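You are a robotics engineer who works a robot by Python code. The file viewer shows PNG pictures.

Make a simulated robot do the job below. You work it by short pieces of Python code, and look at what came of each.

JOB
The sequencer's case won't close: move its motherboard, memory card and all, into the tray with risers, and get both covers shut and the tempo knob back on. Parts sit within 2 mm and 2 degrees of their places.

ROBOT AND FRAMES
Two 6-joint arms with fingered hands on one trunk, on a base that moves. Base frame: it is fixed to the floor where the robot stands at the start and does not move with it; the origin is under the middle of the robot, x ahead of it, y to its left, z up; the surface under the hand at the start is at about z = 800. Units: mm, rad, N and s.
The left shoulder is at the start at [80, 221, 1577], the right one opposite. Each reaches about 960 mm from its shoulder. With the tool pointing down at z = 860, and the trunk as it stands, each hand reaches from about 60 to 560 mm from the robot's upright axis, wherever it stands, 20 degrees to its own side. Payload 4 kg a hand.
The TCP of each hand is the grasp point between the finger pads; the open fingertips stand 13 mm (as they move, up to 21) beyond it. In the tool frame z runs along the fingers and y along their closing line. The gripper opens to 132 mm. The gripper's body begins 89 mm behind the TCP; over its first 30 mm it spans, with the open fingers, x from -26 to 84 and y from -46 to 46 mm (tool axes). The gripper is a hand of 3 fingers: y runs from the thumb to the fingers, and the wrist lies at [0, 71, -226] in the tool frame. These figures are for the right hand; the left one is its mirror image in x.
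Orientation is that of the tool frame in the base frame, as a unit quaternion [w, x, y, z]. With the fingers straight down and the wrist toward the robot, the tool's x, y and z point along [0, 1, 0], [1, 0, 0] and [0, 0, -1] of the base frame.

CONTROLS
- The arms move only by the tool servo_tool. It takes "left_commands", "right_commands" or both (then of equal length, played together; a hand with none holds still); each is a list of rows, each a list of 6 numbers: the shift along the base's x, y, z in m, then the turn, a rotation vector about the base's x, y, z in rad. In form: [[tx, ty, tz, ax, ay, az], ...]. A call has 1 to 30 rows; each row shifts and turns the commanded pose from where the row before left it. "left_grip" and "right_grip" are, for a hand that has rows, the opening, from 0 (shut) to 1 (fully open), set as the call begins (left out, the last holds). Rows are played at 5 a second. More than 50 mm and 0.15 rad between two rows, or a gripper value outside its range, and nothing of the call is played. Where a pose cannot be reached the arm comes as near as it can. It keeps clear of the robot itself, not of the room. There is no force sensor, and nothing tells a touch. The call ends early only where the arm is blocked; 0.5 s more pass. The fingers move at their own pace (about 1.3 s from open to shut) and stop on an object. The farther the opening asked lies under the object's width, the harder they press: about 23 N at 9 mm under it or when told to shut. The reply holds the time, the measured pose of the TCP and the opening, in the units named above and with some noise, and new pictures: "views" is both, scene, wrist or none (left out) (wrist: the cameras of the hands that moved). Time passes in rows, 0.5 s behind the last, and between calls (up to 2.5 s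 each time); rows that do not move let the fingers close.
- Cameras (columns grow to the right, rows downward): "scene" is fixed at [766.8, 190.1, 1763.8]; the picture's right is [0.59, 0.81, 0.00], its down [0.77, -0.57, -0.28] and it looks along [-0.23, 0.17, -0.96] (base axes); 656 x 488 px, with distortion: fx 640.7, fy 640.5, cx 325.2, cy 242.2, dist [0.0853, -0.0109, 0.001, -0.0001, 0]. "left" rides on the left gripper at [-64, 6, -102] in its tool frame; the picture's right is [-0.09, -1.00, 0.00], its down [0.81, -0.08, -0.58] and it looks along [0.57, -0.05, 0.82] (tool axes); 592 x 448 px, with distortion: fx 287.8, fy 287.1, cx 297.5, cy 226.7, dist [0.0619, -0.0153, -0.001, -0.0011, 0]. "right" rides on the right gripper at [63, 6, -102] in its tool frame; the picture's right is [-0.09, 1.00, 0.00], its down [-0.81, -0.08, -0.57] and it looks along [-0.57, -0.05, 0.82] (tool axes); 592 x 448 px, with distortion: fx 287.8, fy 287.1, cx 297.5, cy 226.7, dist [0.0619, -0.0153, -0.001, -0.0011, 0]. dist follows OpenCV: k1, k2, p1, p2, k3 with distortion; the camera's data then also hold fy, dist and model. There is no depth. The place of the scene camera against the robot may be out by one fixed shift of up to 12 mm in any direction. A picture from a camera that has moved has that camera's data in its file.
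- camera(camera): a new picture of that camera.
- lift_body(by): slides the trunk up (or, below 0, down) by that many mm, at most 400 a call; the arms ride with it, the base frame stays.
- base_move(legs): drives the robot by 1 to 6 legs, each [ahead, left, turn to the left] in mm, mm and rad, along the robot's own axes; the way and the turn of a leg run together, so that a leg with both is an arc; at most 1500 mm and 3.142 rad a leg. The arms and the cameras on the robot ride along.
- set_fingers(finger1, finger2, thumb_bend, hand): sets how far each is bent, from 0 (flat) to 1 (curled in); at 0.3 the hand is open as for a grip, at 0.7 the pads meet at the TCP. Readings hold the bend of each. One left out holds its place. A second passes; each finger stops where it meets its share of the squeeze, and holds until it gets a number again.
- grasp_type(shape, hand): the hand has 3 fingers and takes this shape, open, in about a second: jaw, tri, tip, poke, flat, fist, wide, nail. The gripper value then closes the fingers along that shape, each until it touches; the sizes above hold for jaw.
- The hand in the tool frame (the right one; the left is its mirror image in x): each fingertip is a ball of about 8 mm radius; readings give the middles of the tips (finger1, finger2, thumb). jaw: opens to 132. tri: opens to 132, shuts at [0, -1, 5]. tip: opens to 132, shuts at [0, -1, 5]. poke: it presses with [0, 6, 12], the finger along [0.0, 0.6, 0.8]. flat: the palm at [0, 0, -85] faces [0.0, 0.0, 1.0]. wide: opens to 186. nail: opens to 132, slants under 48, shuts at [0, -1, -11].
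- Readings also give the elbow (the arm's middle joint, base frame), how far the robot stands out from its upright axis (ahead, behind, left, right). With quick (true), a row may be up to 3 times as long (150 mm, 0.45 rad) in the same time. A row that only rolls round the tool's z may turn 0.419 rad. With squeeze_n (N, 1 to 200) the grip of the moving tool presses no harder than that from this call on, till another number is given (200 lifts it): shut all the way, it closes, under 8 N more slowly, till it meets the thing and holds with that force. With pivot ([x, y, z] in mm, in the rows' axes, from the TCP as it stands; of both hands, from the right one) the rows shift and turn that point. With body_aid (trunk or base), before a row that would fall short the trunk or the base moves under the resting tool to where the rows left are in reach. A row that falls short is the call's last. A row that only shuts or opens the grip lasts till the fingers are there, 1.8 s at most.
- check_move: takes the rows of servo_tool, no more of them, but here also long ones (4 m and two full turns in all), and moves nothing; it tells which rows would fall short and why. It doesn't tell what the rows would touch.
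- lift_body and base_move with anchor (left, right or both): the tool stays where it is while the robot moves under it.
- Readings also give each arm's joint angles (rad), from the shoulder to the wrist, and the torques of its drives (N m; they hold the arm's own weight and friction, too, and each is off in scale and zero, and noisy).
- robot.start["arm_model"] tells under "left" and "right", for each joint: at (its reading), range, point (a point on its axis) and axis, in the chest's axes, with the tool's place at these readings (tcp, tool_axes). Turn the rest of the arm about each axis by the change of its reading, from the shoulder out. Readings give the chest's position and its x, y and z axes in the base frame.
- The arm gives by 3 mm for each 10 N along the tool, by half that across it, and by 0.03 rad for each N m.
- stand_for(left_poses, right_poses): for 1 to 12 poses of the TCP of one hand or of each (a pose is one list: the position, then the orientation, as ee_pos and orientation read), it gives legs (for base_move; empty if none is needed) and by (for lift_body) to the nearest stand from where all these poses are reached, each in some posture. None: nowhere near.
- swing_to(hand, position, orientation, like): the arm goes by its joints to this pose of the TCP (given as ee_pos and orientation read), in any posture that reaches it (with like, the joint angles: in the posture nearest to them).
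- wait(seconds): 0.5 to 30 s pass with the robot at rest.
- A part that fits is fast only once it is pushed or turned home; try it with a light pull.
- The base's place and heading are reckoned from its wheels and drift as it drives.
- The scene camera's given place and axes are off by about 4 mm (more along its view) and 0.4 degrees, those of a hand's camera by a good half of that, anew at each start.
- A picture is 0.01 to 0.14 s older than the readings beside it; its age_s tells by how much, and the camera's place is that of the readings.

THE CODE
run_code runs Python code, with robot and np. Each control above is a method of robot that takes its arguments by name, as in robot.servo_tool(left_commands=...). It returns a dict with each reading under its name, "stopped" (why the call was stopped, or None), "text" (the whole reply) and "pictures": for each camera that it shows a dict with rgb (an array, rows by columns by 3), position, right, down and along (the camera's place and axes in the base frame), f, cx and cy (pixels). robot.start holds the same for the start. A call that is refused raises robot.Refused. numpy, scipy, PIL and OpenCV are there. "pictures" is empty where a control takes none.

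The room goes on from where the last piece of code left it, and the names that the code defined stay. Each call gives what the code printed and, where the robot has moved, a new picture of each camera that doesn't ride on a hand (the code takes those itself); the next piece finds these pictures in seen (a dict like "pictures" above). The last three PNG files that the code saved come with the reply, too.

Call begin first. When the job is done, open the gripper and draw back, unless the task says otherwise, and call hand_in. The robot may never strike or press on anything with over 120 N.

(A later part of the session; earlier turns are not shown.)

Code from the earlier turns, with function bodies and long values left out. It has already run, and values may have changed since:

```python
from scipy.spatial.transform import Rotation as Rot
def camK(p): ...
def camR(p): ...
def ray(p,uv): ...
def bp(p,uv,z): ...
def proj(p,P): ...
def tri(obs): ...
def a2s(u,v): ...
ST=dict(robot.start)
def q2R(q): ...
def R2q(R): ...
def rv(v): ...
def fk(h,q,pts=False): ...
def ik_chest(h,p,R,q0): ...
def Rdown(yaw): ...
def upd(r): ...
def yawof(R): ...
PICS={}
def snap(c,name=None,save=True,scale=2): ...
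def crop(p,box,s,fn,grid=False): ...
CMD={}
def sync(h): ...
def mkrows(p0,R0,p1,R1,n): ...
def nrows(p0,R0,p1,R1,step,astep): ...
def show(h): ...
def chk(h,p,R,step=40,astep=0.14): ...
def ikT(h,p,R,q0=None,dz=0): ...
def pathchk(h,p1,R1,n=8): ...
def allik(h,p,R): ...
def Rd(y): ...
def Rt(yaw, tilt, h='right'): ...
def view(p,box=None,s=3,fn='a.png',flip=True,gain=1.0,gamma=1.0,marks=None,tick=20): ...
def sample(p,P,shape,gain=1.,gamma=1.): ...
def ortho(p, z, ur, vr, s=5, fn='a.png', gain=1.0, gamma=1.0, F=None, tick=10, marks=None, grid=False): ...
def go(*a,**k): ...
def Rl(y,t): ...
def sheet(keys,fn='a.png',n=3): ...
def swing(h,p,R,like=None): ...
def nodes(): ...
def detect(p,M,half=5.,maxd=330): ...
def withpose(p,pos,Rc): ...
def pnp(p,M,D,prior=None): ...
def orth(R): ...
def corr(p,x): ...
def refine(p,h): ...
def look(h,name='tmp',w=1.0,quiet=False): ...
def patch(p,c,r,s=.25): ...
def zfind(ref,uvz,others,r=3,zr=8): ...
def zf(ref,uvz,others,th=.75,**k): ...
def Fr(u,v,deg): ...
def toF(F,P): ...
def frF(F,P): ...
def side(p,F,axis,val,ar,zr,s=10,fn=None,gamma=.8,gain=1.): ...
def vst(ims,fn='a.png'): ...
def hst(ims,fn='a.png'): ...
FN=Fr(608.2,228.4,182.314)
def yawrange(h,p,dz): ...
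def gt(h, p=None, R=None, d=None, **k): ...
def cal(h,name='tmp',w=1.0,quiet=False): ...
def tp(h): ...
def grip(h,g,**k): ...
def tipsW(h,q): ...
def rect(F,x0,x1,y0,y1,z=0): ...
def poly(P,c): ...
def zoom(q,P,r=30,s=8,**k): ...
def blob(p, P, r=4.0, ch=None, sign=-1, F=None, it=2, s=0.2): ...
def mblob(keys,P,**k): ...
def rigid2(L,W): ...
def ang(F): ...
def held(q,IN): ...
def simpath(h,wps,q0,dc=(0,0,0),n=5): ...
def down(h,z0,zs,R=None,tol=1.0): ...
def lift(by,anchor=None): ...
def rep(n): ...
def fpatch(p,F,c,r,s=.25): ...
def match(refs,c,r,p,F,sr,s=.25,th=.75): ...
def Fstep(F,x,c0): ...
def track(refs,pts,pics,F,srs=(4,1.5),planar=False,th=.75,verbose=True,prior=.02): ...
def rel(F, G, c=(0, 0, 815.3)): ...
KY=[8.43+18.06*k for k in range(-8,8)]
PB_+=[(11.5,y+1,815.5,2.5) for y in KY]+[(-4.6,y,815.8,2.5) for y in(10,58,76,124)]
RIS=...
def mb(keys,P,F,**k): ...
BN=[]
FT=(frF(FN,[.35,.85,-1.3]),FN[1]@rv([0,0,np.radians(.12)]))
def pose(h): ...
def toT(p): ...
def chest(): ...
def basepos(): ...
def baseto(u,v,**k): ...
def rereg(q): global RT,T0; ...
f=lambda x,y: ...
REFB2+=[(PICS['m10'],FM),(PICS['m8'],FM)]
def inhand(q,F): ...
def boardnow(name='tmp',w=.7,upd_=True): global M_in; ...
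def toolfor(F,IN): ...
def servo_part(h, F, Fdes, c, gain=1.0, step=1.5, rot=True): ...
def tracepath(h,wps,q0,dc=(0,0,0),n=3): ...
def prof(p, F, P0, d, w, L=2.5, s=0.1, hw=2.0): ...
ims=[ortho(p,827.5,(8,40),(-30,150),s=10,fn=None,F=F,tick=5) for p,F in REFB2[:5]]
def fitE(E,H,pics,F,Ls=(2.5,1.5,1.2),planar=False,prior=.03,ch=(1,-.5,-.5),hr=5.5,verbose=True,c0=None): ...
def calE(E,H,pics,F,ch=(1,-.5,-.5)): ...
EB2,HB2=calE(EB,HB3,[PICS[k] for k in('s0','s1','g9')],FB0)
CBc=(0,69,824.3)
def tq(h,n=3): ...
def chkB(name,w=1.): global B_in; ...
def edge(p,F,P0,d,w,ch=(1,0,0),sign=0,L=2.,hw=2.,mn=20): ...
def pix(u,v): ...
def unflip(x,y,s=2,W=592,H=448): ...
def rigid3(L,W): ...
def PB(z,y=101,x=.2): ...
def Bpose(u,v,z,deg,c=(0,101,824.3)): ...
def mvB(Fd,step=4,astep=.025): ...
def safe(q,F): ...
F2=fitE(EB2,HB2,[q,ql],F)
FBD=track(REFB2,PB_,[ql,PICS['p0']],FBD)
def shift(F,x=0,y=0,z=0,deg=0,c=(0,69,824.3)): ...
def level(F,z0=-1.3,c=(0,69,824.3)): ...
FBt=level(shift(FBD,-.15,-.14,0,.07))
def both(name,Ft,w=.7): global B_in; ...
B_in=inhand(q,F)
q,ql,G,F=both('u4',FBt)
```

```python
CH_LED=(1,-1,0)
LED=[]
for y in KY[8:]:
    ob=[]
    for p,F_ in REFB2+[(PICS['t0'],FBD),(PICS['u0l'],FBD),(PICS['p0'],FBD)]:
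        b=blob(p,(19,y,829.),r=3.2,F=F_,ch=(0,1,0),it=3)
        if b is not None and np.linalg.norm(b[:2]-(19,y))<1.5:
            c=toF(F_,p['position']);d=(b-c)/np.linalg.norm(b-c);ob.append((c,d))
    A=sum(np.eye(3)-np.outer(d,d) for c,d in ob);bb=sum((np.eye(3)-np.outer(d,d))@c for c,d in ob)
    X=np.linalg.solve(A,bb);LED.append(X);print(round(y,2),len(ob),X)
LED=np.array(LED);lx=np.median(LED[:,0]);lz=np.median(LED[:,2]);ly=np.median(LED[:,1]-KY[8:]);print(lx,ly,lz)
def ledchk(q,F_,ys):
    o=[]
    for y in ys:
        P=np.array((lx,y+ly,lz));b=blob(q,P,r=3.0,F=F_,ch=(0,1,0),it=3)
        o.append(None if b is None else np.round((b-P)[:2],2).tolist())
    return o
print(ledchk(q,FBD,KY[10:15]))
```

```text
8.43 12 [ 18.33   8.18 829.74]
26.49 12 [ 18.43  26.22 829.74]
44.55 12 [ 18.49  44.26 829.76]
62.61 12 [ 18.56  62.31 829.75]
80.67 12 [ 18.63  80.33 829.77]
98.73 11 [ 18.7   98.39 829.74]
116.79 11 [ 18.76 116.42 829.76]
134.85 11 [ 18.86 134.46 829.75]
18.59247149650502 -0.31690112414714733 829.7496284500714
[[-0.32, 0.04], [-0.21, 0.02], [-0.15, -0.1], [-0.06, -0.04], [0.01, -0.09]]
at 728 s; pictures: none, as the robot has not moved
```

```python
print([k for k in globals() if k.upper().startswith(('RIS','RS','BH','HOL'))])
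for k in ['n0','n1','n2','n3','x0','x1','l0']: print(k,PICS[k]['hand'],toF(FN,PICS[k]['position']))
HL=[]
for x,y in[(8,120),(8,30),(8,-35),(8,-123),(-36,120),(-36,30),(-36,-35),(-36,-123),(36,-125),(36,126)]:
    o=[]
    for k in('p0','t0','u0l'):
        b=blob(PICS[k],(x,y,813.9),r=3,F=FN,ch=(1,1,-2),sign=1,it=3)
        if b is not None: o.append(np.round(b[:2],1).tolist())
    print((x,y),o)
ims=[ortho(PICS[k],812.4,(-55,55),(-165,165),s=5.5,fn=None,F=FN) for k in('n0','n1','n2')]
vst(ims,'a.png')
```

```text
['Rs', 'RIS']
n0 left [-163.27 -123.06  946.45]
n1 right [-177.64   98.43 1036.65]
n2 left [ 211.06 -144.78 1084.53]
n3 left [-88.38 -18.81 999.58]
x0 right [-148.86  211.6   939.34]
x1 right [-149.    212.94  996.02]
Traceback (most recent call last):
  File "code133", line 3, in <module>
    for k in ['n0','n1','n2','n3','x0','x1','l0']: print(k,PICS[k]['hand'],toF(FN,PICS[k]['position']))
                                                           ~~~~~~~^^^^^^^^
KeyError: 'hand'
at 728 s; pictures: none, as the robot has not moved
```

```python
print(np.round(np.array(RIS),1))
for x,y in[(8,120),(8,30),(8,-35),(8,-123),(-36,120),(-36,30),(-36,-35),(-36,-123),(36,-125),(36,126)]:
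    o=[]
    for k in('p0','t0','u0l'):
        b=blob(PICS[k],(x,y,813.9),r=3.2,F=FN,ch=(0,1,-2),sign=1,it=3)
        if b is not None: o.append(np.round(b[:2],1).tolist())
    print((x,y),o)
ims=[ortho(PICS['n3'],812.4,(-55,55),(-165,165),s=5.5,fn=None,F=FN,marks=[r[:2] for r in RIS]),ortho(PICS['p0'],813.9,(-55,55),(-165,165),s=5.5,fn=None,F=FN,marks=[r[:2] for r in RIS],gamma=.8)]
vst(ims,'a.png')
```

```text
[[595.  351.3 812.4]
 [598.4 261.6 812.4]
 [600.9 195.8 812.4]
 [604.4 105.6 812.4]
 [638.6 352.7 812.4]
 [642.5 263.3 812.4]
 [644.9 197.3 812.4]
 [648.4 107.5 812.4]]
(8, 120) [[7.9, 122.9], [7.9, 122.6], [8.1, 122.4]]
(8, 30) [[8.5, 32.6], [8.4, 32.4]]
(8, -35) [[9.0, -32.7], [8.3, -33.2]]
(8, -123) [[8.5, -123.2], [8.5, -123.2]]
(-36, 120) [[-36.7, 123.0], [-36.3, 122.5], [-41.6, 121.8]]
(-36, 30) [[-35.9, 32.6], [-34.2, 30.0], [-36.9, 33.1]]
(-36, -35) [[-34.8, -33.3], [-35.1, -33.3]]
(-36, -123) [[-35.7, -123.2], [-35.5, -123.4]]
(36, -125) [[41.7, -125.3], [38.0, -125.7]]
(36, 126) [[41.5, 126.2], [42.1, 126.7]]
at 728 s; pictures: a.png
```

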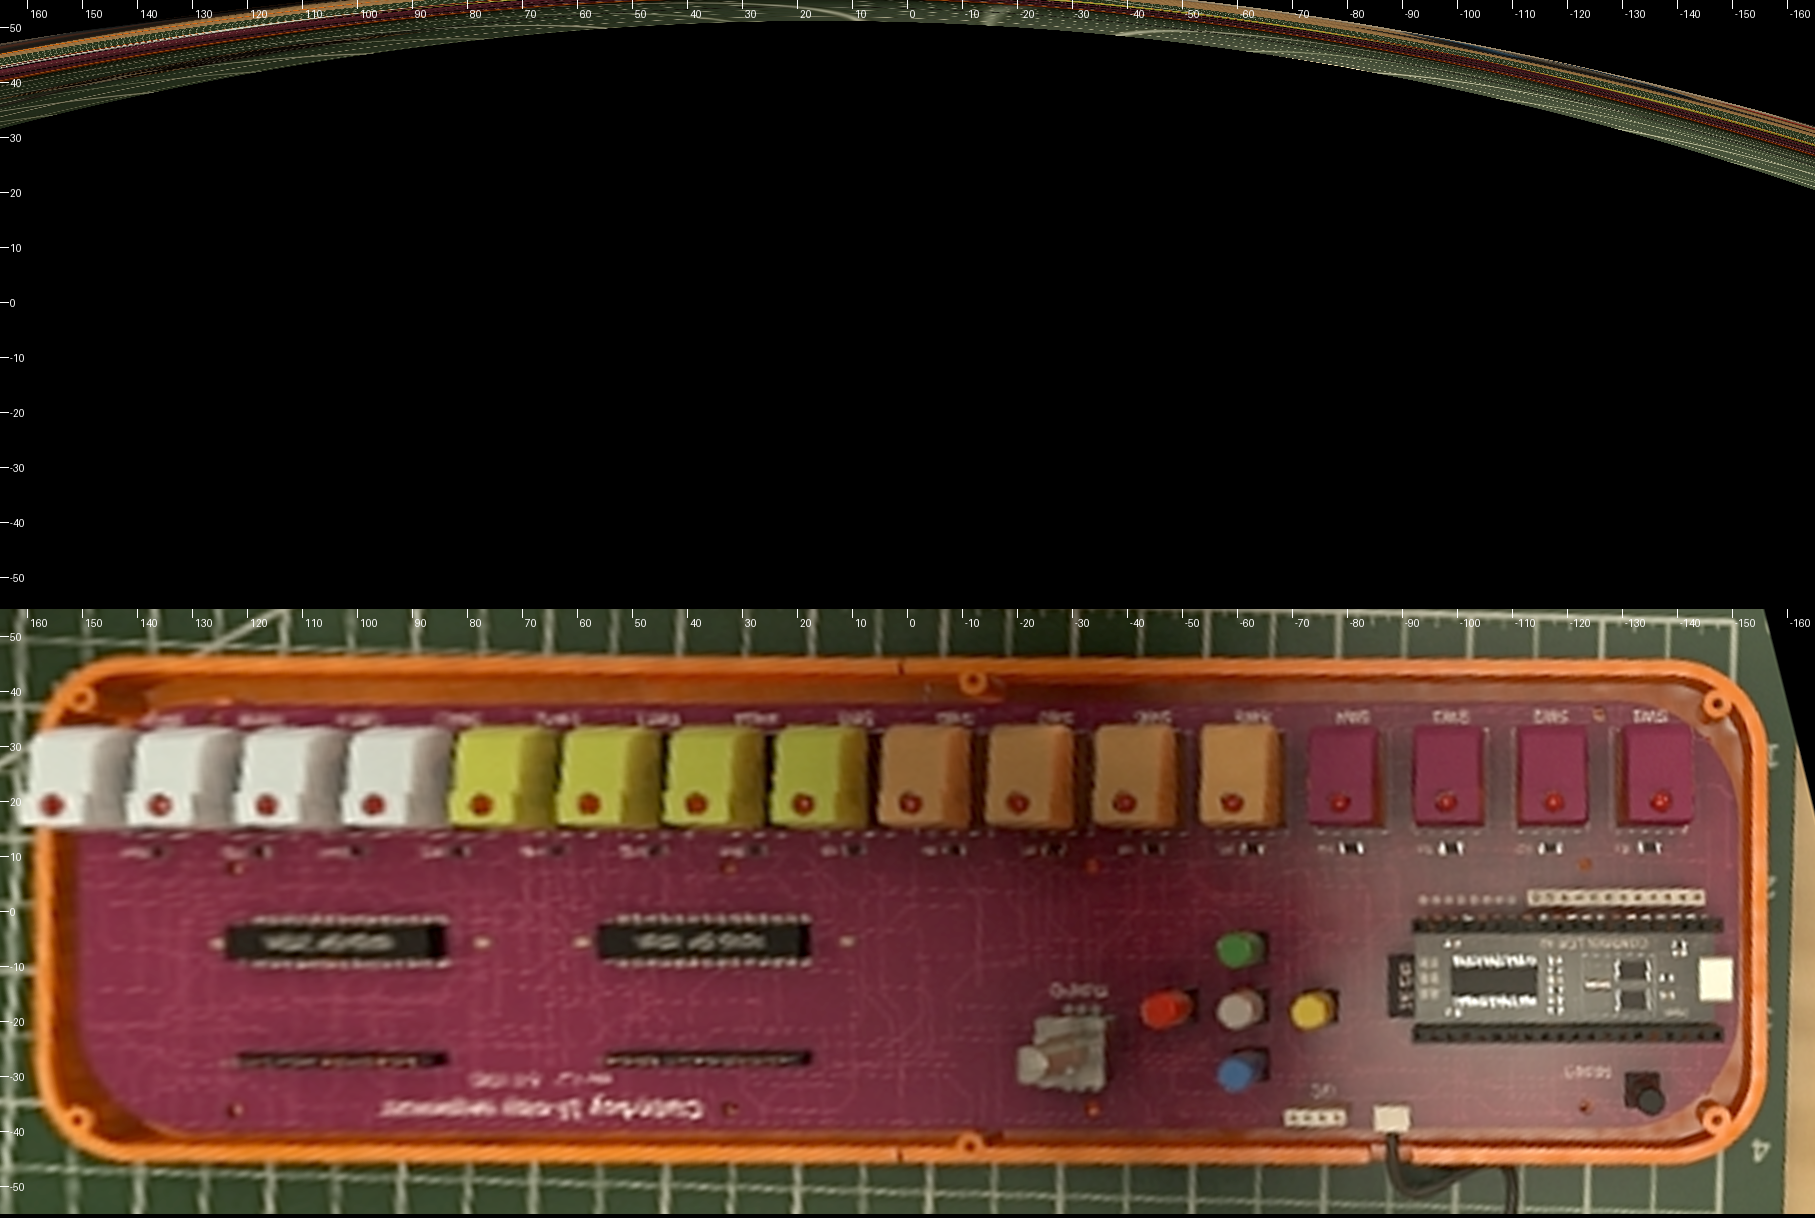

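```python
FBD0=FBD
FBt=level(shift(FBD,-.1,-.43,0,-.13));print(rel(FBt,FT,CBc))
def stepB(z,name,x=0,y=0,deg=0,gain=1.):
    global q,ql,G,F,B_in
    import io,contextlib
    with contextlib.redirect_stdout(io.StringIO()): servo_part('right',F,shift(FBt,x,y,z,deg),CBc,step=1.,gain=gain)
    B_in=inhand(q,F)
    q,ql,G,F=both(name,FBt);print('   led',ledchk(q,FBD,KY[10:14]))
stepB(10,'u5');stepB(8.5,'u6')
```

```text
(array([-1.03, -0.21, -0.  ]), array([0.  , 0.  , 0.14]))
fit edges 82 holes 4 inl 75 med 0.18
u5 n 89 123 w 83.2 pred (array([ 0.7 , -0.65,  8.82]), array([ 0.23,  0.17, -0.15])) fit (array([ 0.66, -0.43,  8.7 ]), array([ 0.46,  0.33, -0.17])) tq [-2.1, 10.48, 0.34, 6.27, 0.36, -0.18, 0.16]
   led [[-0.08, 0.09], [-0.16, 0.08], [-0.04, 0.05], [0.06, -0.02]]
fit edges 81 holes 5 inl 77 med 0.16
u6 n 87 123 w 83.2 pred (array([-0.  ,  0.8 ,  8.41]), array([ 0.09, -0.02, -0.17])) fit (array([0.08, 0.55, 8.79]), array([-0.04,  0.6 , -0.19])) tq [-2.17, 10.47, 0.17, 6.11, 0.32, -0.18, 0.17]
   led [[-0.13, 0.11], [-0.09, 0.06], [-0.06, 0.05], [0.01, 0.04]]
at 731 s; pictures: scene
```

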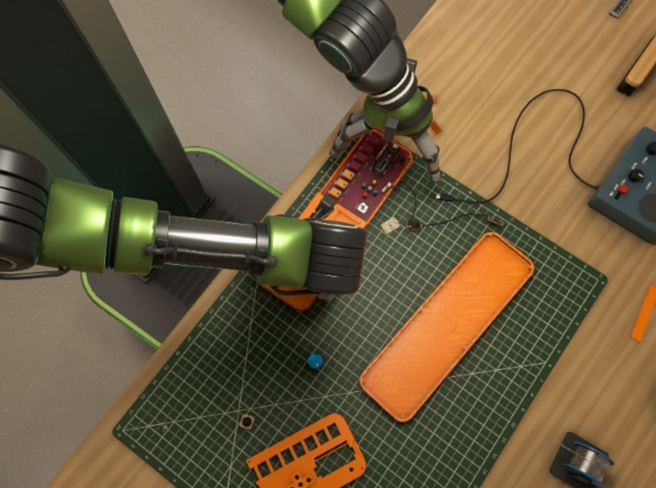

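```python
ins=[]
for k in('u1','u2','u3','u4'):
    qq=PICS[k];pics=[qq]+([PICS[k+'l']] if k+'l' in PICS else [])
    Fk=fitE(EB2,HB2,pics,held(qq,B_in),Ls=(1.5,1.2),verbose=False);ins.append(inhand(qq,Fk));print(k,rel(held(q,ins[-1]),held(q,B_in),CBc))
def avgF(L,c):
    R=Rot.from_matrix([f[1] for f in L]).mean().as_matrix();p=np.mean([frF(f,c) for f in L],0);return (p-R@np.array(c,float),R)
B_fix=avgF(ins[1:],CBc)
def holechk(q,G,H): 
    return [None if (b:=blob(q,h_[:3],r=h_[3],F=G,it=3)) is None else np.round((b-h_[:3])[:2],2).tolist() for h_ in H]
def obsB(name):
    global q,ql,G
    q=cal('right',name,w=.7,quiet=True);ql=look('left',name+'l',w=0,quiet=True);G=held(q,B_fix)
    print(name,'w',ST['right_grip_width'],rel(G,FBt,CBc),'tq',ST['right_joint torques'],'\n   holes',holechk(q,G,HB2[1:]),holechk(ql,G,HB2[:2]),'led',ledchk(q,FBD,KY[10:14]))
def stepB(z,name,x=0,y=0,deg=0,gain=.6):
    import io,contextlib
    r=rel(G,FBt,CBc);Fd=shift(FBt,r[0][0]+(x-r[0][0])*gain,r[0][1]+(y-r[0][1])*gain,z,0)
    w=np.radians(r[1]+(np.array([0,0,deg])-r[1])*gain);R=FBt[1]@rv(w);Fd=(frF(Fd,CBc)-R@np.array(CBc),R)
    with contextlib.redirect_stdout(io.StringIO()): servo_part('right',G,Fd,CBc,step=1.)
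    obsB(name)
obsB('u7');stepB(7.3,'u8')
hst([view(ql,(150,180,320,360),s=5,fn=None),view(q,(150,0,330,300),s=3,fn=None)],'a.png')
```

```text
u1 (array([-0.06, -0.16, -0.38]), array([ 0.39,  0.14, -0.02]))
u2 (array([-0.  ,  0.07, -0.07]), array([-0.06, -0.02,  0.06]))
u3 (array([0.02, 0.09, 0.  ]), array([-0.1 , -0.01,  0.05]))
u4 (array([ 0.1 , -0.24,  0.46]), array([-0.23,  0.69,  0.05]))
u7 w 83.2 (array([0.08, 0.9 , 8.22]), array([-0.42, -0.14, -0.11])) tq [-2.11, 11.05, 0.19, 6.19, 0.34, -0.18, 0.13] 
   holes [[-0.04, -0.21], [0.02, 0.04]] [[-0.12, 0.23], [-0.11, 0.71]] led [[-0.03, 0.09], [-0.03, 0.1], [-0.0, 0.09], [0.1, 0.1]]
u8 w 83.2 (array([-0.83,  0.59,  7.4 ]), array([ 0.03,  0.08, -0.1 ])) tq [-2.22, 10.73, 0.33, 6.33, 0.37, -0.2, 0.16] 
   holes [[-0.04, -0.21], [0.0, 0.06]] [[-0.18, 0.29], [-0.03, 0.54]] led [[0.0, 0.14], [-0.02, 0.15], [0.05, 0.12], [0.13, 0.11]]
at 733 s; pictures: scene, a.png
```

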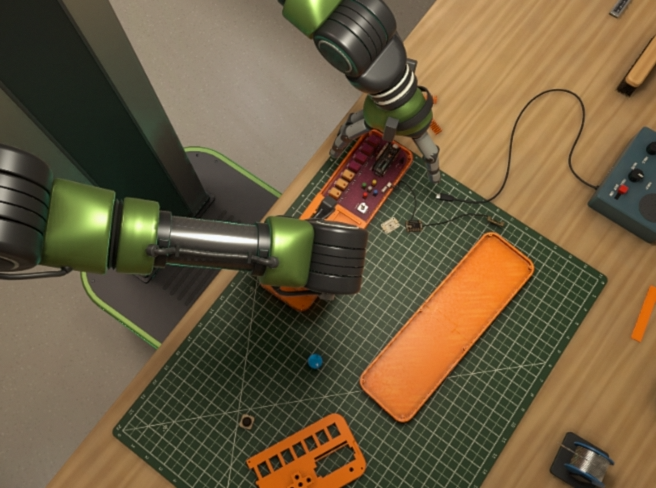

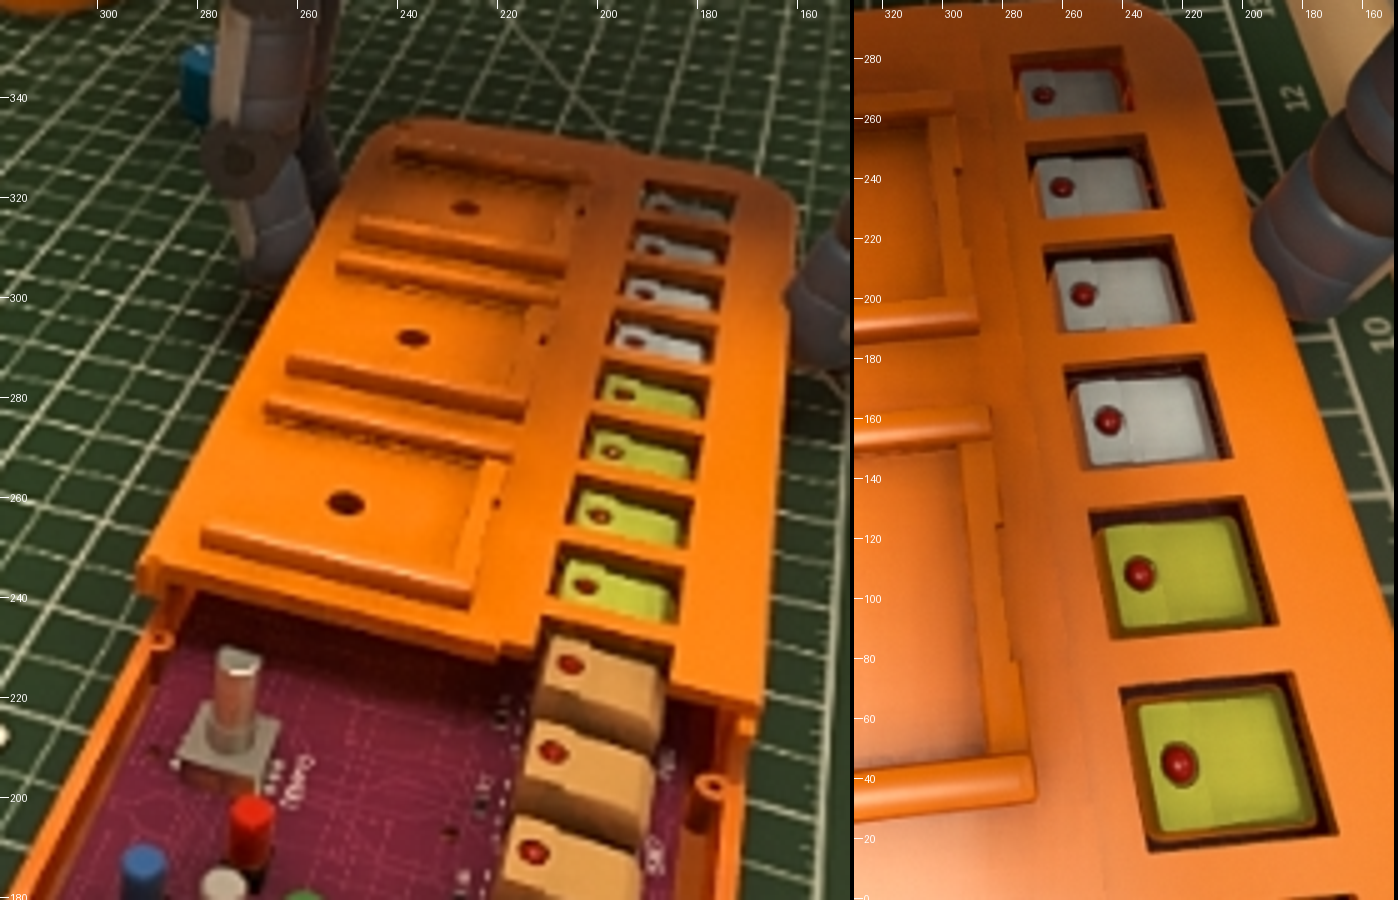

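```python
stepB(6.3,'u9',x=.3)
r=rel(G,FBt,CBc)[0]
if abs(r[0])<.9 and abs(r[1])<.9: stepB(4.8,'u10',x=.3)
hst([view(ql,(150,180,320,360),s=5,fn=None),view(q,(150,0,330,300),s=3,fn=None)],'a.png')
```

```text
u9 w 83.2 (array([-0.02, -0.61,  7.09]), array([ 0.06,  0.09, -0.12])) tq [-2.11, 11.08, 0.25, 6.11, 0.34, -0.22, 0.13] 
   holes [[-0.04, -0.21], [0.01, 0.06]] [[-0.05, 0.34], [-0.01, 0.58]] led [[-0.05, 0.1], [-0.03, 0.1], [-0.01, 0.1], [0.09, 0.07]]
u10 w 83.2 (array([ 0.69, -0.16,  4.37]), array([ 0.1, -0. ,  0.4])) tq [-2.24, 10.65, 0.12, 6.18, 0.34, -0.23, 0.15] 
   holes [[-0.06, -0.18], [0.0, 0.05]] [[-0.19, 0.41], [-0.07, 0.57]] led [[0.07, 0.17], [0.1, 0.17], [0.07, 0.16], [0.15, 0.1]]
at 736 s; pictures: scene, a.png
```

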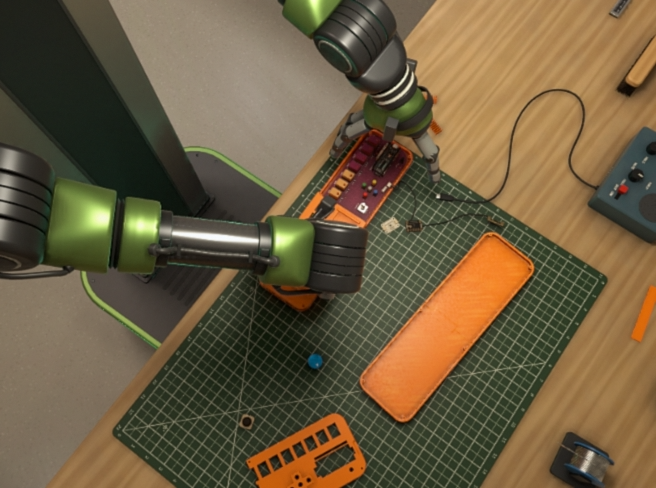

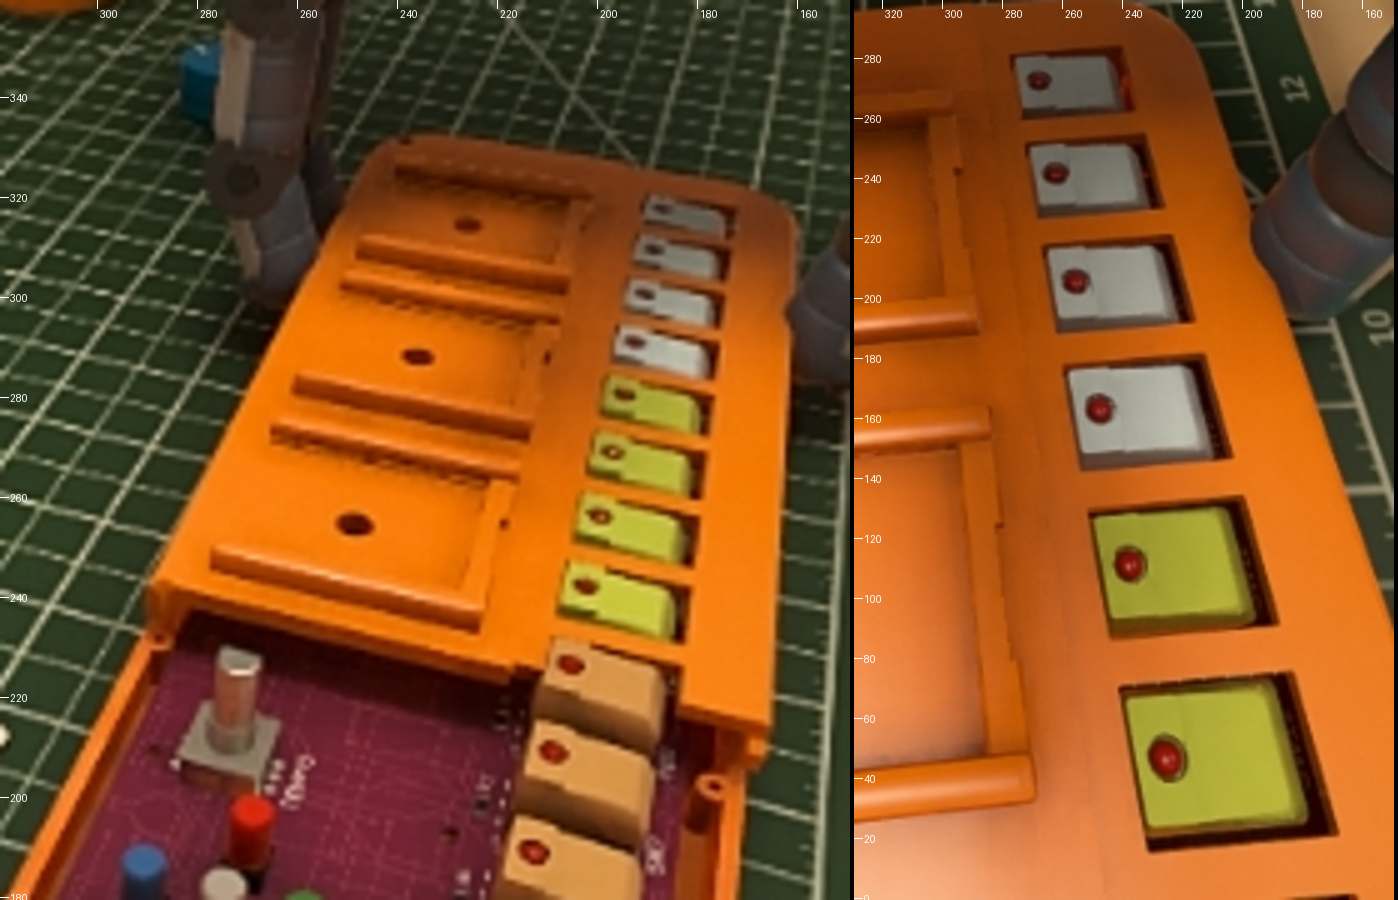

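```python
stepB(3,'u11',x=.6,deg=-.1,gain=.7)
stepB(1.5,'u12',x=.6,deg=-.1,gain=.6)
hst([view(ql,(150,180,320,360),s=5,fn=None),view(q,(150,0,330,300),s=3,fn=None)],'a.png')
```

```text
u11 w 83.2 (array([0.35, 0.03, 2.71]), array([ 0.16, -0.06, -0.12])) tq [-2.0, 10.93, 0.29, 6.29, 0.37, -0.18, 0.13] 
   holes [[-0.04, -0.2], [-0.0, 0.04]] [[-0.07, 0.13], [-0.0, 0.45]] led [[0.25, 0.19], [0.28, 0.22], [0.3, 0.2], [0.39, 0.19]]
u12 w 83.2 (array([1.16, 0.8 , 2.09]), array([ 0.17, -0.05, -0.1 ])) tq [-2.21, 10.68, 0.3, 6.15, 0.4, -0.25, 0.15] 
   holes [[-0.03, -0.23], [-0.02, 0.04]] [[-0.04, -0.06], [-0.05, 0.48]] led [[0.4, 0.17], [0.43, 0.24], [0.46, 0.21], [0.58, 0.19]]
at 738 s; pictures: scene, a.png
```

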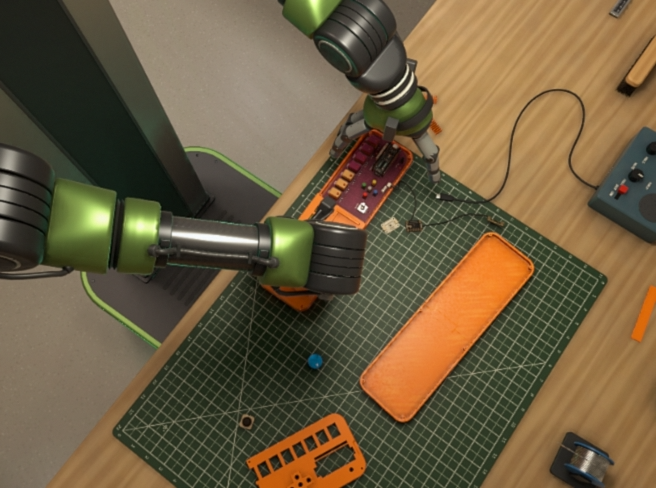

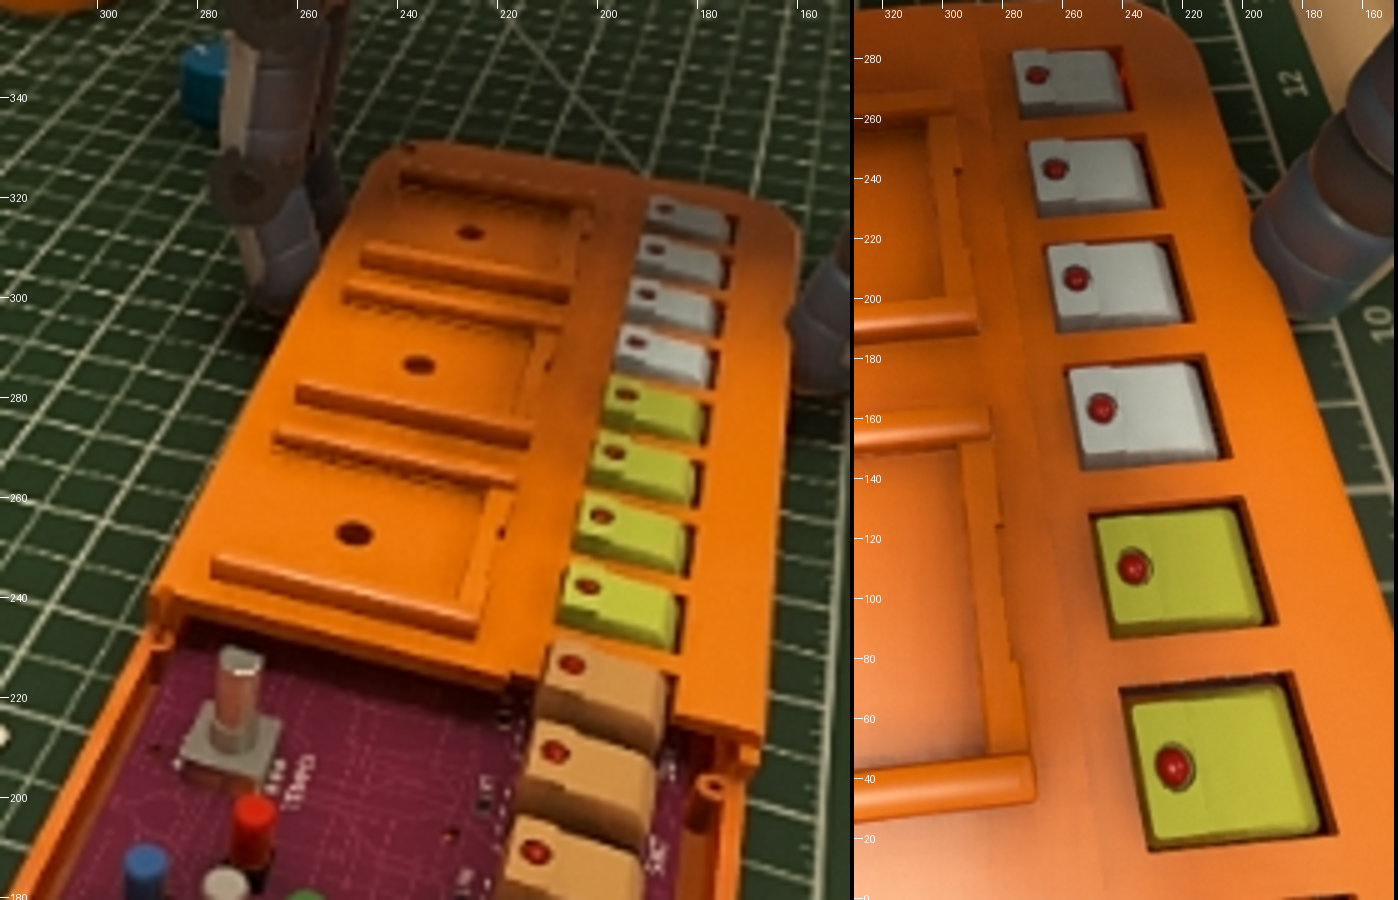

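```python
stepB(.6,'u13',x=1.0,y=.2,deg=-.12,gain=.5)
stepB(-.6,'u14',x=1.0,y=.2,deg=-.12,gain=.5)
print(tq('right'))
hst([view(ql,(150,180,320,360),s=5,fn=None),view(q,(150,0,330,300),s=3,fn=None)],'a.png')
```

```text
u13 w 83.4 (array([1.38, 0.4 , 0.24]), array([-0.29, -0.03, -0.11])) tq [-2.12, 10.81, 0.5, 6.13, 0.34, -0.18, 0.16] 
   holes [[-0.02, -0.25], [-0.02, 0.08]] [[-0.14, -0.19], [-0.03, 0.2]] led [[0.72, 0.25], [0.81, 0.28], [0.86, 0.25], [0.97, 0.21]]
u14 w 83.3 (array([ 1.15, -0.65, -0.23]), array([-0.3 , -0.05, -0.09])) tq [-2.35, 11.07, 0.14, 6.1, 0.43, -0.11, 0.1] 
   holes [[0.03, -0.13], [0.02, 0.12]] [[-0.01, 0.12], [0.05, 0.38]] led [[0.75, -0.15], [0.83, -0.1], [0.91, -0.11], [1.01, -0.15]]
[-2.19 11.07  0.19  6.11  0.42 -0.11  0.1 ]
at 742 s; pictures: scene, a.png
```

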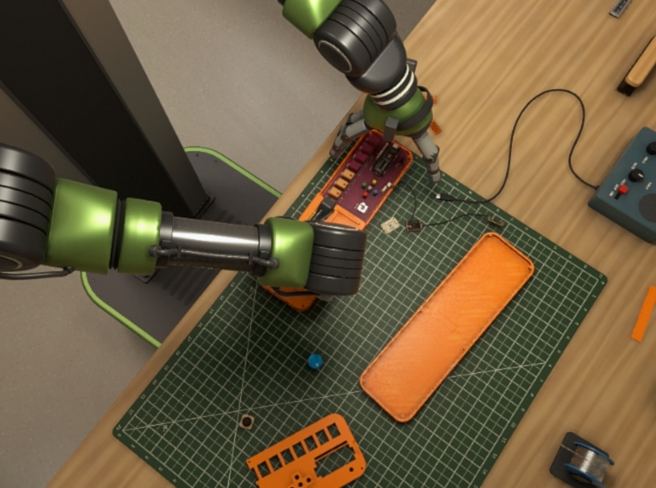

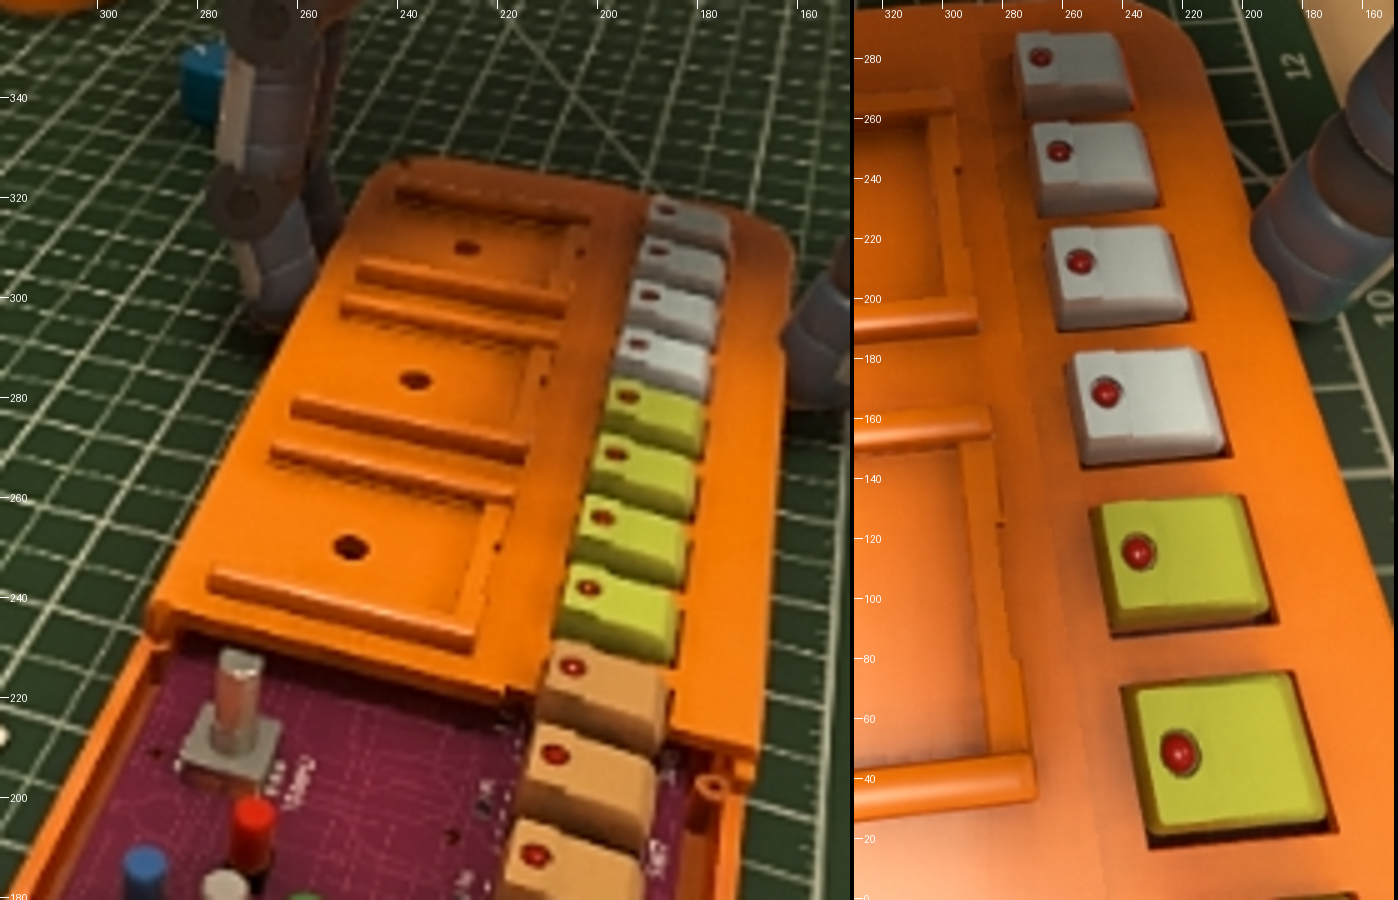

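```python
stepB(-.4,'u15',x=1.0,y=.2,deg=-.12,gain=.7)
def traychk(p,idx=(0,1,2,3),Ft=None):
    Ft=FN if Ft is None else Ft
    return [None if (x:=blob(p,BN[i],r=1.9,F=Ft,it=4)) is None else np.round((x-BN[i])[:2],2).tolist() for i in idx]
print(traychk(PICS['u0l']),traychk(ql))
go('right',d=(0,0,-1.5),step=.8,quiet=True);obsB('u16');print(tq('right'),traychk(ql))
```

```text
u15 w 83.3 (array([ 1.12, -0.39, -0.07]), array([ 0.15,  0.18, -0.09])) tq [-1.88, 10.77, 0.38, 6.06, 0.3, -0.17, 0.18] 
   holes [[-0.0, -0.15], [0.05, 0.07]] [[-0.12, 0.53], [-0.08, 0.67]] led [[0.76, -0.16], [0.82, -0.12], [0.92, -0.16], [1.03, -0.19]]
[[0.07, 0.12], [-0.04, 0.11], [0.05, 0.12], None] [[1.77, 1.84], [-0.07, 0.18], [0.02, 0.12], None]
right pos [611.24 123.57 823.1 ] yaw 2.1 z [ 0.02  0.04 -1.  ] w 82.9 q [-0.595, 0.079, 0.0, 1.141, 0.4, -1.773, 0.548]
  err [ 3.3  -1.51 -1.21]
u16 w 82.9 (array([ 0.81, -0.42, -1.17]), array([ 0.17,  0.09, -0.1 ])) tq [-2.27, 10.8, 0.17, 5.67, 0.14, 0.17, 0.13] 
   holes [[0.11, 0.04], [0.19, 0.38]] [[-0.03, 1.51], [0.13, 1.62]] led [[0.73, -0.16], [0.83, -0.16], [0.89, -0.17], [1.02, -0.21]]
[-2.1  10.57  0.15  5.67  0.14  0.19  0.13] [[0.88, 1.59], [0.05, 0.19], [0.01, 0.12], None]
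at 746 s; pictures: scene
```

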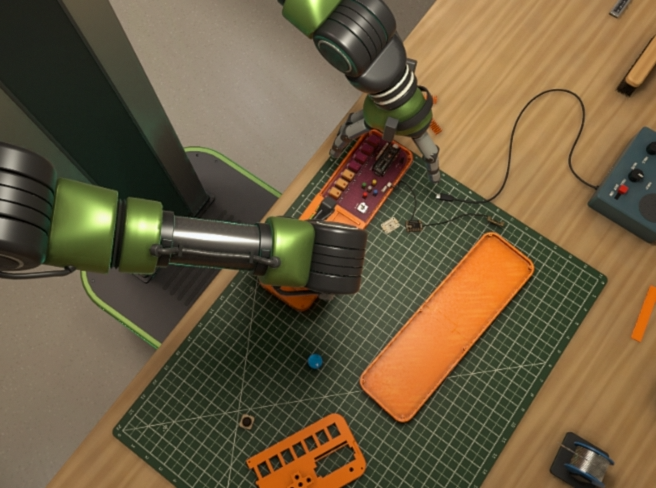

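```python
EBo=[e for e in EB2 if (abs(e[0][0])>40 and not 78<e[0][1]<140) or e[0][1]>150]
def Bnow(q,ql,G):
    F=fitE(EBo,HB2,[q,ql],G,Ls=(2,1.2),verbose=False);return F
print(rel(Bnow(q,ql,G),FT,CBc))
for i in range(2):
    go('right',d=(0,0,-2),step=.7,quiet=True);obsB('u1%d'%(7+i));print(tq('right'),traychk(ql,(1,2)),rel(Bnow(q,ql,G),FT,CBc))
hst([view(ql,(150,180,320,360),s=5,fn=None),view(q,s=2,fn=None).crop((200,0,1100,896))],'a.png')
```

```text
(array([ 0.06, -0.78, -0.24]), array([-0.04,  0.37, -0.02]))
u17 w 82.6 (array([ 0.59, -0.11, -1.71]), array([ 0.1 ,  0.13, -0.08])) tq [-1.35, 9.26, 0.22, 4.8, -0.36, 0.2, 0.28] 
   holes [[0.17, -0.1], [0.22, 0.58]] [[0.01, 1.86], [0.14, 2.2]] led [[0.74, -0.16], [0.87, -0.13], [0.92, -0.12], [1.03, -0.16]]
[-1.49  9.31  0.23  4.61 -0.34  0.18  0.3 ] [[0.12, 0.13], [0.04, 0.13]] (array([-0.03, -0.69, -0.22]), array([-0.06,  0.32,  0.01]))
right pos [611.85 122.54 821.6 ] yaw 2.1 z [ 0.02  0.05 -1.  ] w 81.9 q [-0.593, 0.08, 0.0, 1.134, 0.398, -1.766, 0.543]
  err [ 3.91 -2.55  1.29]
u18 w 81.9 (array([ 0.64,  0.11, -2.7 ]), array([ 0.02,  0.25, -0.07])) tq [-1.38, 7.14, 0.26, 3.24, -0.58, 0.14, 0.39] 
   holes [[-0.04, -0.13], [0.02, 1.08]] [[-0.2, 2.78], [-0.14, 3.5]] led [[0.76, -0.09], [0.85, -0.1], [0.9, -0.1], [1.07, -0.13]]
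[-1.37  7.16  0.17  3.16 -0.58  0.14  0.39] [[-0.06, 0.1], [0.05, 0.15]] (array([-0.04, -0.64, -0.24]), array([-0.07,  0.3 , -0.  ]))
at 753 s; pictures: scene, a.png
```

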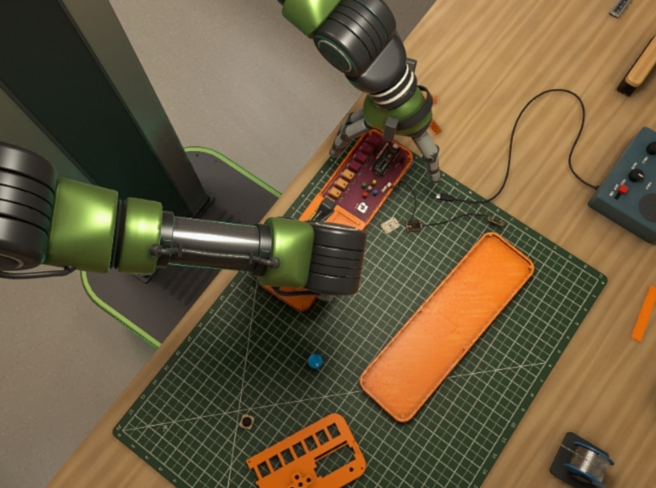

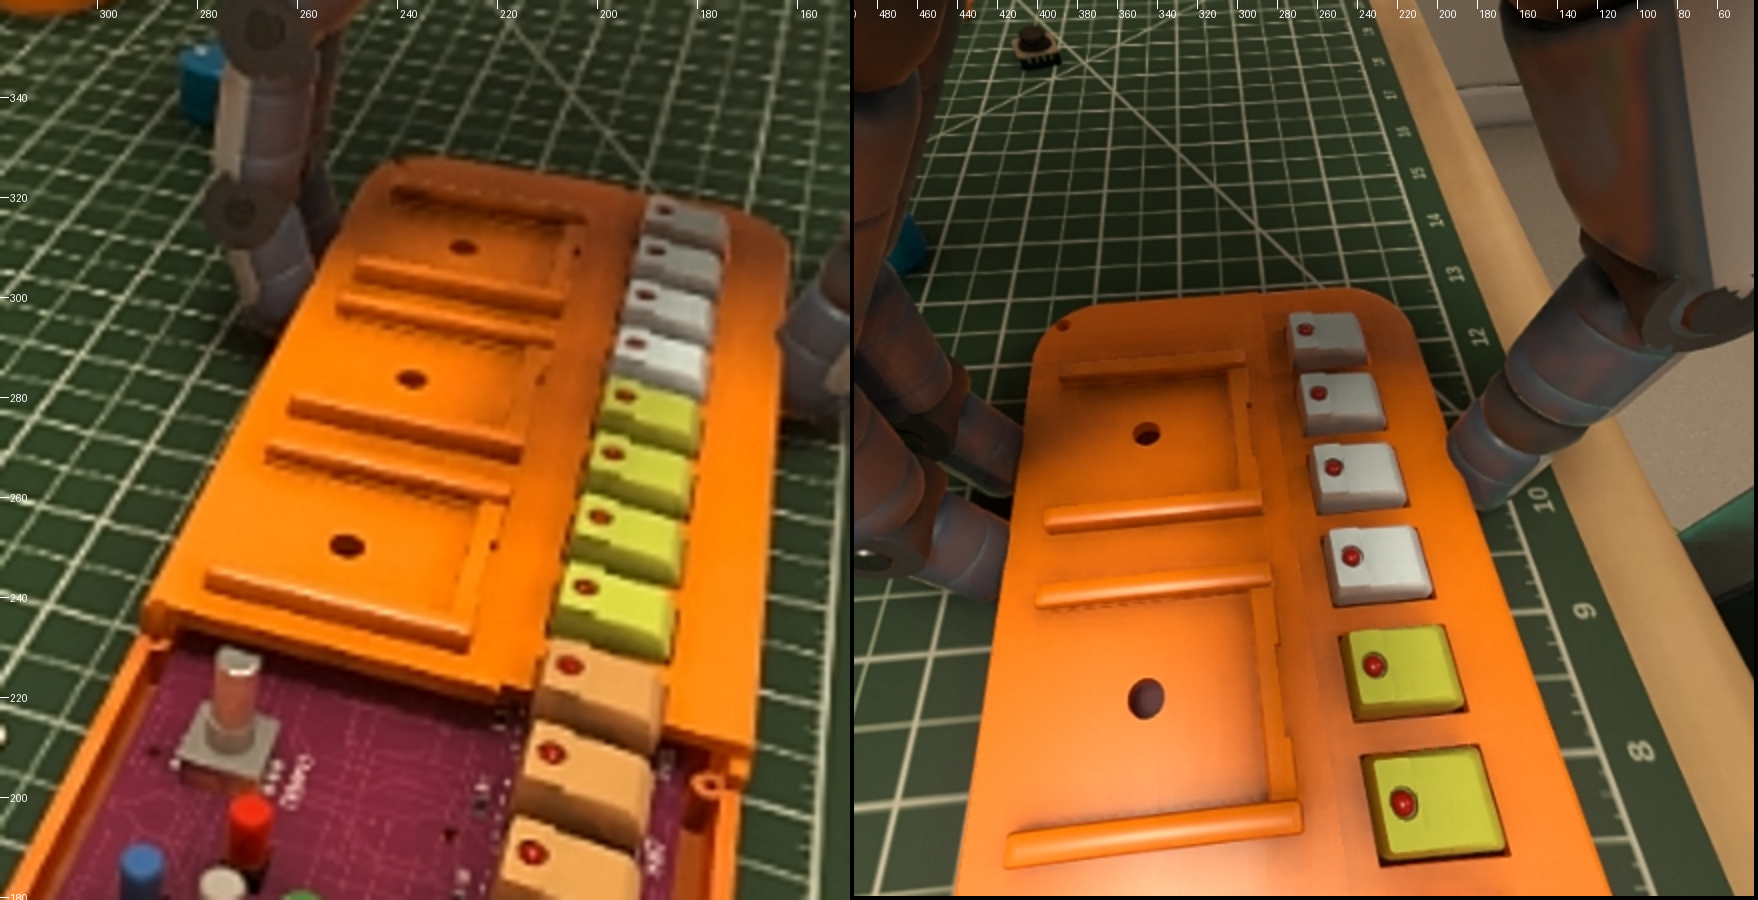

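```python
for i,dz in enumerate((4.5,2,1.5)):
    go('right',d=(0,0,dz),step=.8,quiet=True);obsB('v%d'%i);Fn=Bnow(q,ql,G);print(tq('right',2),traychk(ql,(1,2)),rel(Fn,FT,CBc))
    if rel(Fn,FT,CBc)[0][2]>.3: break
```

```text
right pos [611.85 122.54 823.  ] yaw 1.9 z [ 0.02  0.04 -1.  ] w 82.7 q [-0.593, 0.077, 0.0, 1.145, 0.398, -1.775, 0.546]
  err [ 3.91 -2.55 -1.81]
v0 w 82.7 (array([ 0.67,  0.26, -1.13]), array([ 0.16,  0.15, -0.11])) tq [-1.98, 11.04, 0.13, 6.13, 0.2, -0.13, 0.17] 
   holes [[0.21, -0.05], [0.29, 0.36]] [[0.08, 1.64], [0.17, 1.75]] led [[0.72, -0.09], [0.82, -0.07], [0.92, -0.11], [0.99, -0.11]]
[-1.94 11.06  0.3   6.04  0.19 -0.1   0.16] [[-0.02, 0.23], [0.05, 0.12]] (array([ 0.03, -0.2 , -0.13]), array([-0.06,  0.55, -0.02]))
right pos [610.64 123.66 825.5 ] yaw 1.9 z [ 0.02  0.04 -1.  ] w 82.7 q [-0.593, 0.073, 0.0, 1.154, 0.398, -1.78, 0.55]
  err [ 2.7  -1.43 -1.31]
v1 w 82.7 (array([0.68, 0.53, 0.76]), array([ 0.15,  0.17, -0.09])) tq [-1.98, 11.2, 0.12, 6.15, 0.27, -0.16, 0.13] 
   holes [[0.32, -0.24], [0.25, 0.37]] [[0.3, -0.21], [0.24, 0.71]] led [[0.76, -0.06], [0.82, -0.06], [0.91, -0.05], [1.0, -0.1]]
[-2.08 11.09  0.08  6.16  0.28 -0.17  0.16] [[-0.03, 0.19], [0.06, 0.12]] (array([-0.05,  0.73,  0.78]), array([ 0.65, -0.11,  0.02]))
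at 758 s; pictures: scene
```

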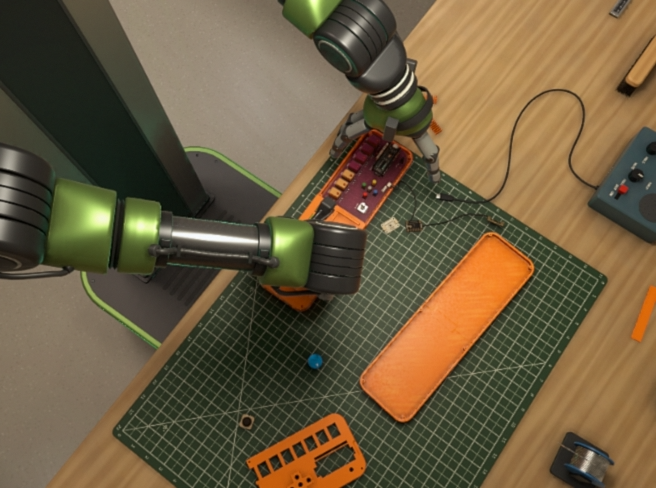

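```python
go('right',d=FT[1]@np.array([0,-.3,-2.2]),step=.8,quiet=True);obsB('v2');Fn=Bnow(q,ql,G);print(tq('right',2),traychk(ql,(1,2)),rel(Fn,FT,CBc))
```

```text
right pos [612.13 123.4  824.3 ] yaw 2.1 z [ 0.02  0.04 -1.  ] w 82.1 q [-0.593, 0.079, 0.0, 1.145, 0.398, -1.778, 0.548]
  err [ 4.2  -1.99 -0.31]
v2 w 82.1 (array([ 0.18,  0.24, -0.42]), array([ 0.14,  0.12, -0.09])) tq [-2.01, 10.94, 0.27, 6.25, 0.16, 0.04, 0.16] 
   holes [[0.43, -0.14], [0.45, 0.32]] [[0.3, 0.9], [0.37, 1.29]] led [[0.73, -0.04], [0.8, -0.04], [0.89, -0.06], [1.0, -0.07]]
[-1.86 11.34  0.11  6.18  0.14  0.02  0.16] [[0.0, 0.16], [0.07, 0.12]] (array([-0.3 , -0.25,  0.31]), array([0.27, 0.47, 0.  ]))
at 761 s; pictures: scene
```

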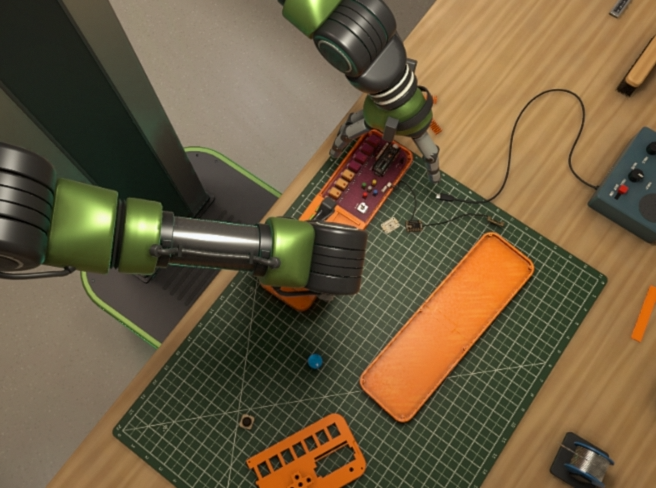

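```python
go('right',d=FT[1]@np.array([.3,0,-1.6]),step=.8,quiet=True);obsB('v3');Fn=Bnow(q,ql,G);print(tq('right',2),traychk(ql,(1,2)),rel(Fn,FT,CBc))
grip('right',.72);grip('right',.8)
go('right',d=(0,0,30),step=4,quiet=True)
q=cal('right','v4');ql=look('left','v4l',w=0)
Fn=Bnow(q,ql,Fn);print(rel(Fn,FT,CBc),traychk(ql,(1,2)),ledchk(q,FBD,KY[10:14]))
hst([view(ql,(150,180,320,360),s=5,fn=None),view(q,s=2,fn=None).crop((200,0,1100,896))],'a.png')
```

```text
right pos [611.24 123.26 823.3 ] yaw 2.1 z [ 0.02  0.05 -1.  ] w 82.1 q [-0.593, 0.079, 0.0, 1.141, 0.398, -1.775, 0.546]
  err [ 3.61 -2.12  0.29]
v3 w 82.1 (array([ 0.41,  0.42, -1.31]), array([ 0.15,  0.07, -0.1 ])) tq [-2.05, 10.6, 0.14, 5.83, 0.08, 0.1, 0.18] 
   holes [[0.39, -0.04], [0.41, 0.43]] [[0.28, 1.68], [0.32, 1.88]] led [[0.66, -0.08], [0.78, -0.07], [0.84, -0.08], [0.99, -0.1]]
[-1.88 10.72  0.22  5.74  0.06  0.11  0.17] [[-0.04, 0.16], [0.07, 0.13]] (array([-0.05, -0.03, -0.22]), array([-0.06,  0.4 ,  0.03]))
right w 93.4 [[11.8, 56.4, 5.0], [-10.9, 55.6, 5.1], [-0.3, -56.7, 4.3]] [0.41, 0.41, 0.42] t 764.3
right w 103.4 [[11.7, 61.1, 4.3], [-12.0, 61.7, 5.1], [-0.2, -61.6, 4.2]] [0.38, 0.38, 0.39] t 764.9
right pos [611.  122.5 850.1] yaw 2.1 z [ 0.02  0.05 -1.  ] w 103.5 q [-0.593, 0.04, 0.0, 1.276, 0.407, -1.861, 0.585]
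  err [ 3.37 -2.88 -2.91]
v4 n 130 tcp read [611.28 122.72 850.2 ] vis [611.5  125.48 850.92] yaw 2.05/1.98 w 103.5
   off [-3.87 -0.11  2.08] [-0.27  0.12 -0.5 ]
v4l n 125 tcp read [625.23 320.24 885.  ] vis [624.69 321.5  883.84] yaw -162.99/-162.99 w 130.3
(array([-0.36, -0.03, -0.19]), array([-0.08,  0.4 ,  0.11])) [[-0.05, 0.18], [0.06, 0.11]] [[0.47, -0.06], [0.68, -0.06], [0.76, -0.14], [0.9, -0.15]]
at 768 s; pictures: scene, a.png
```

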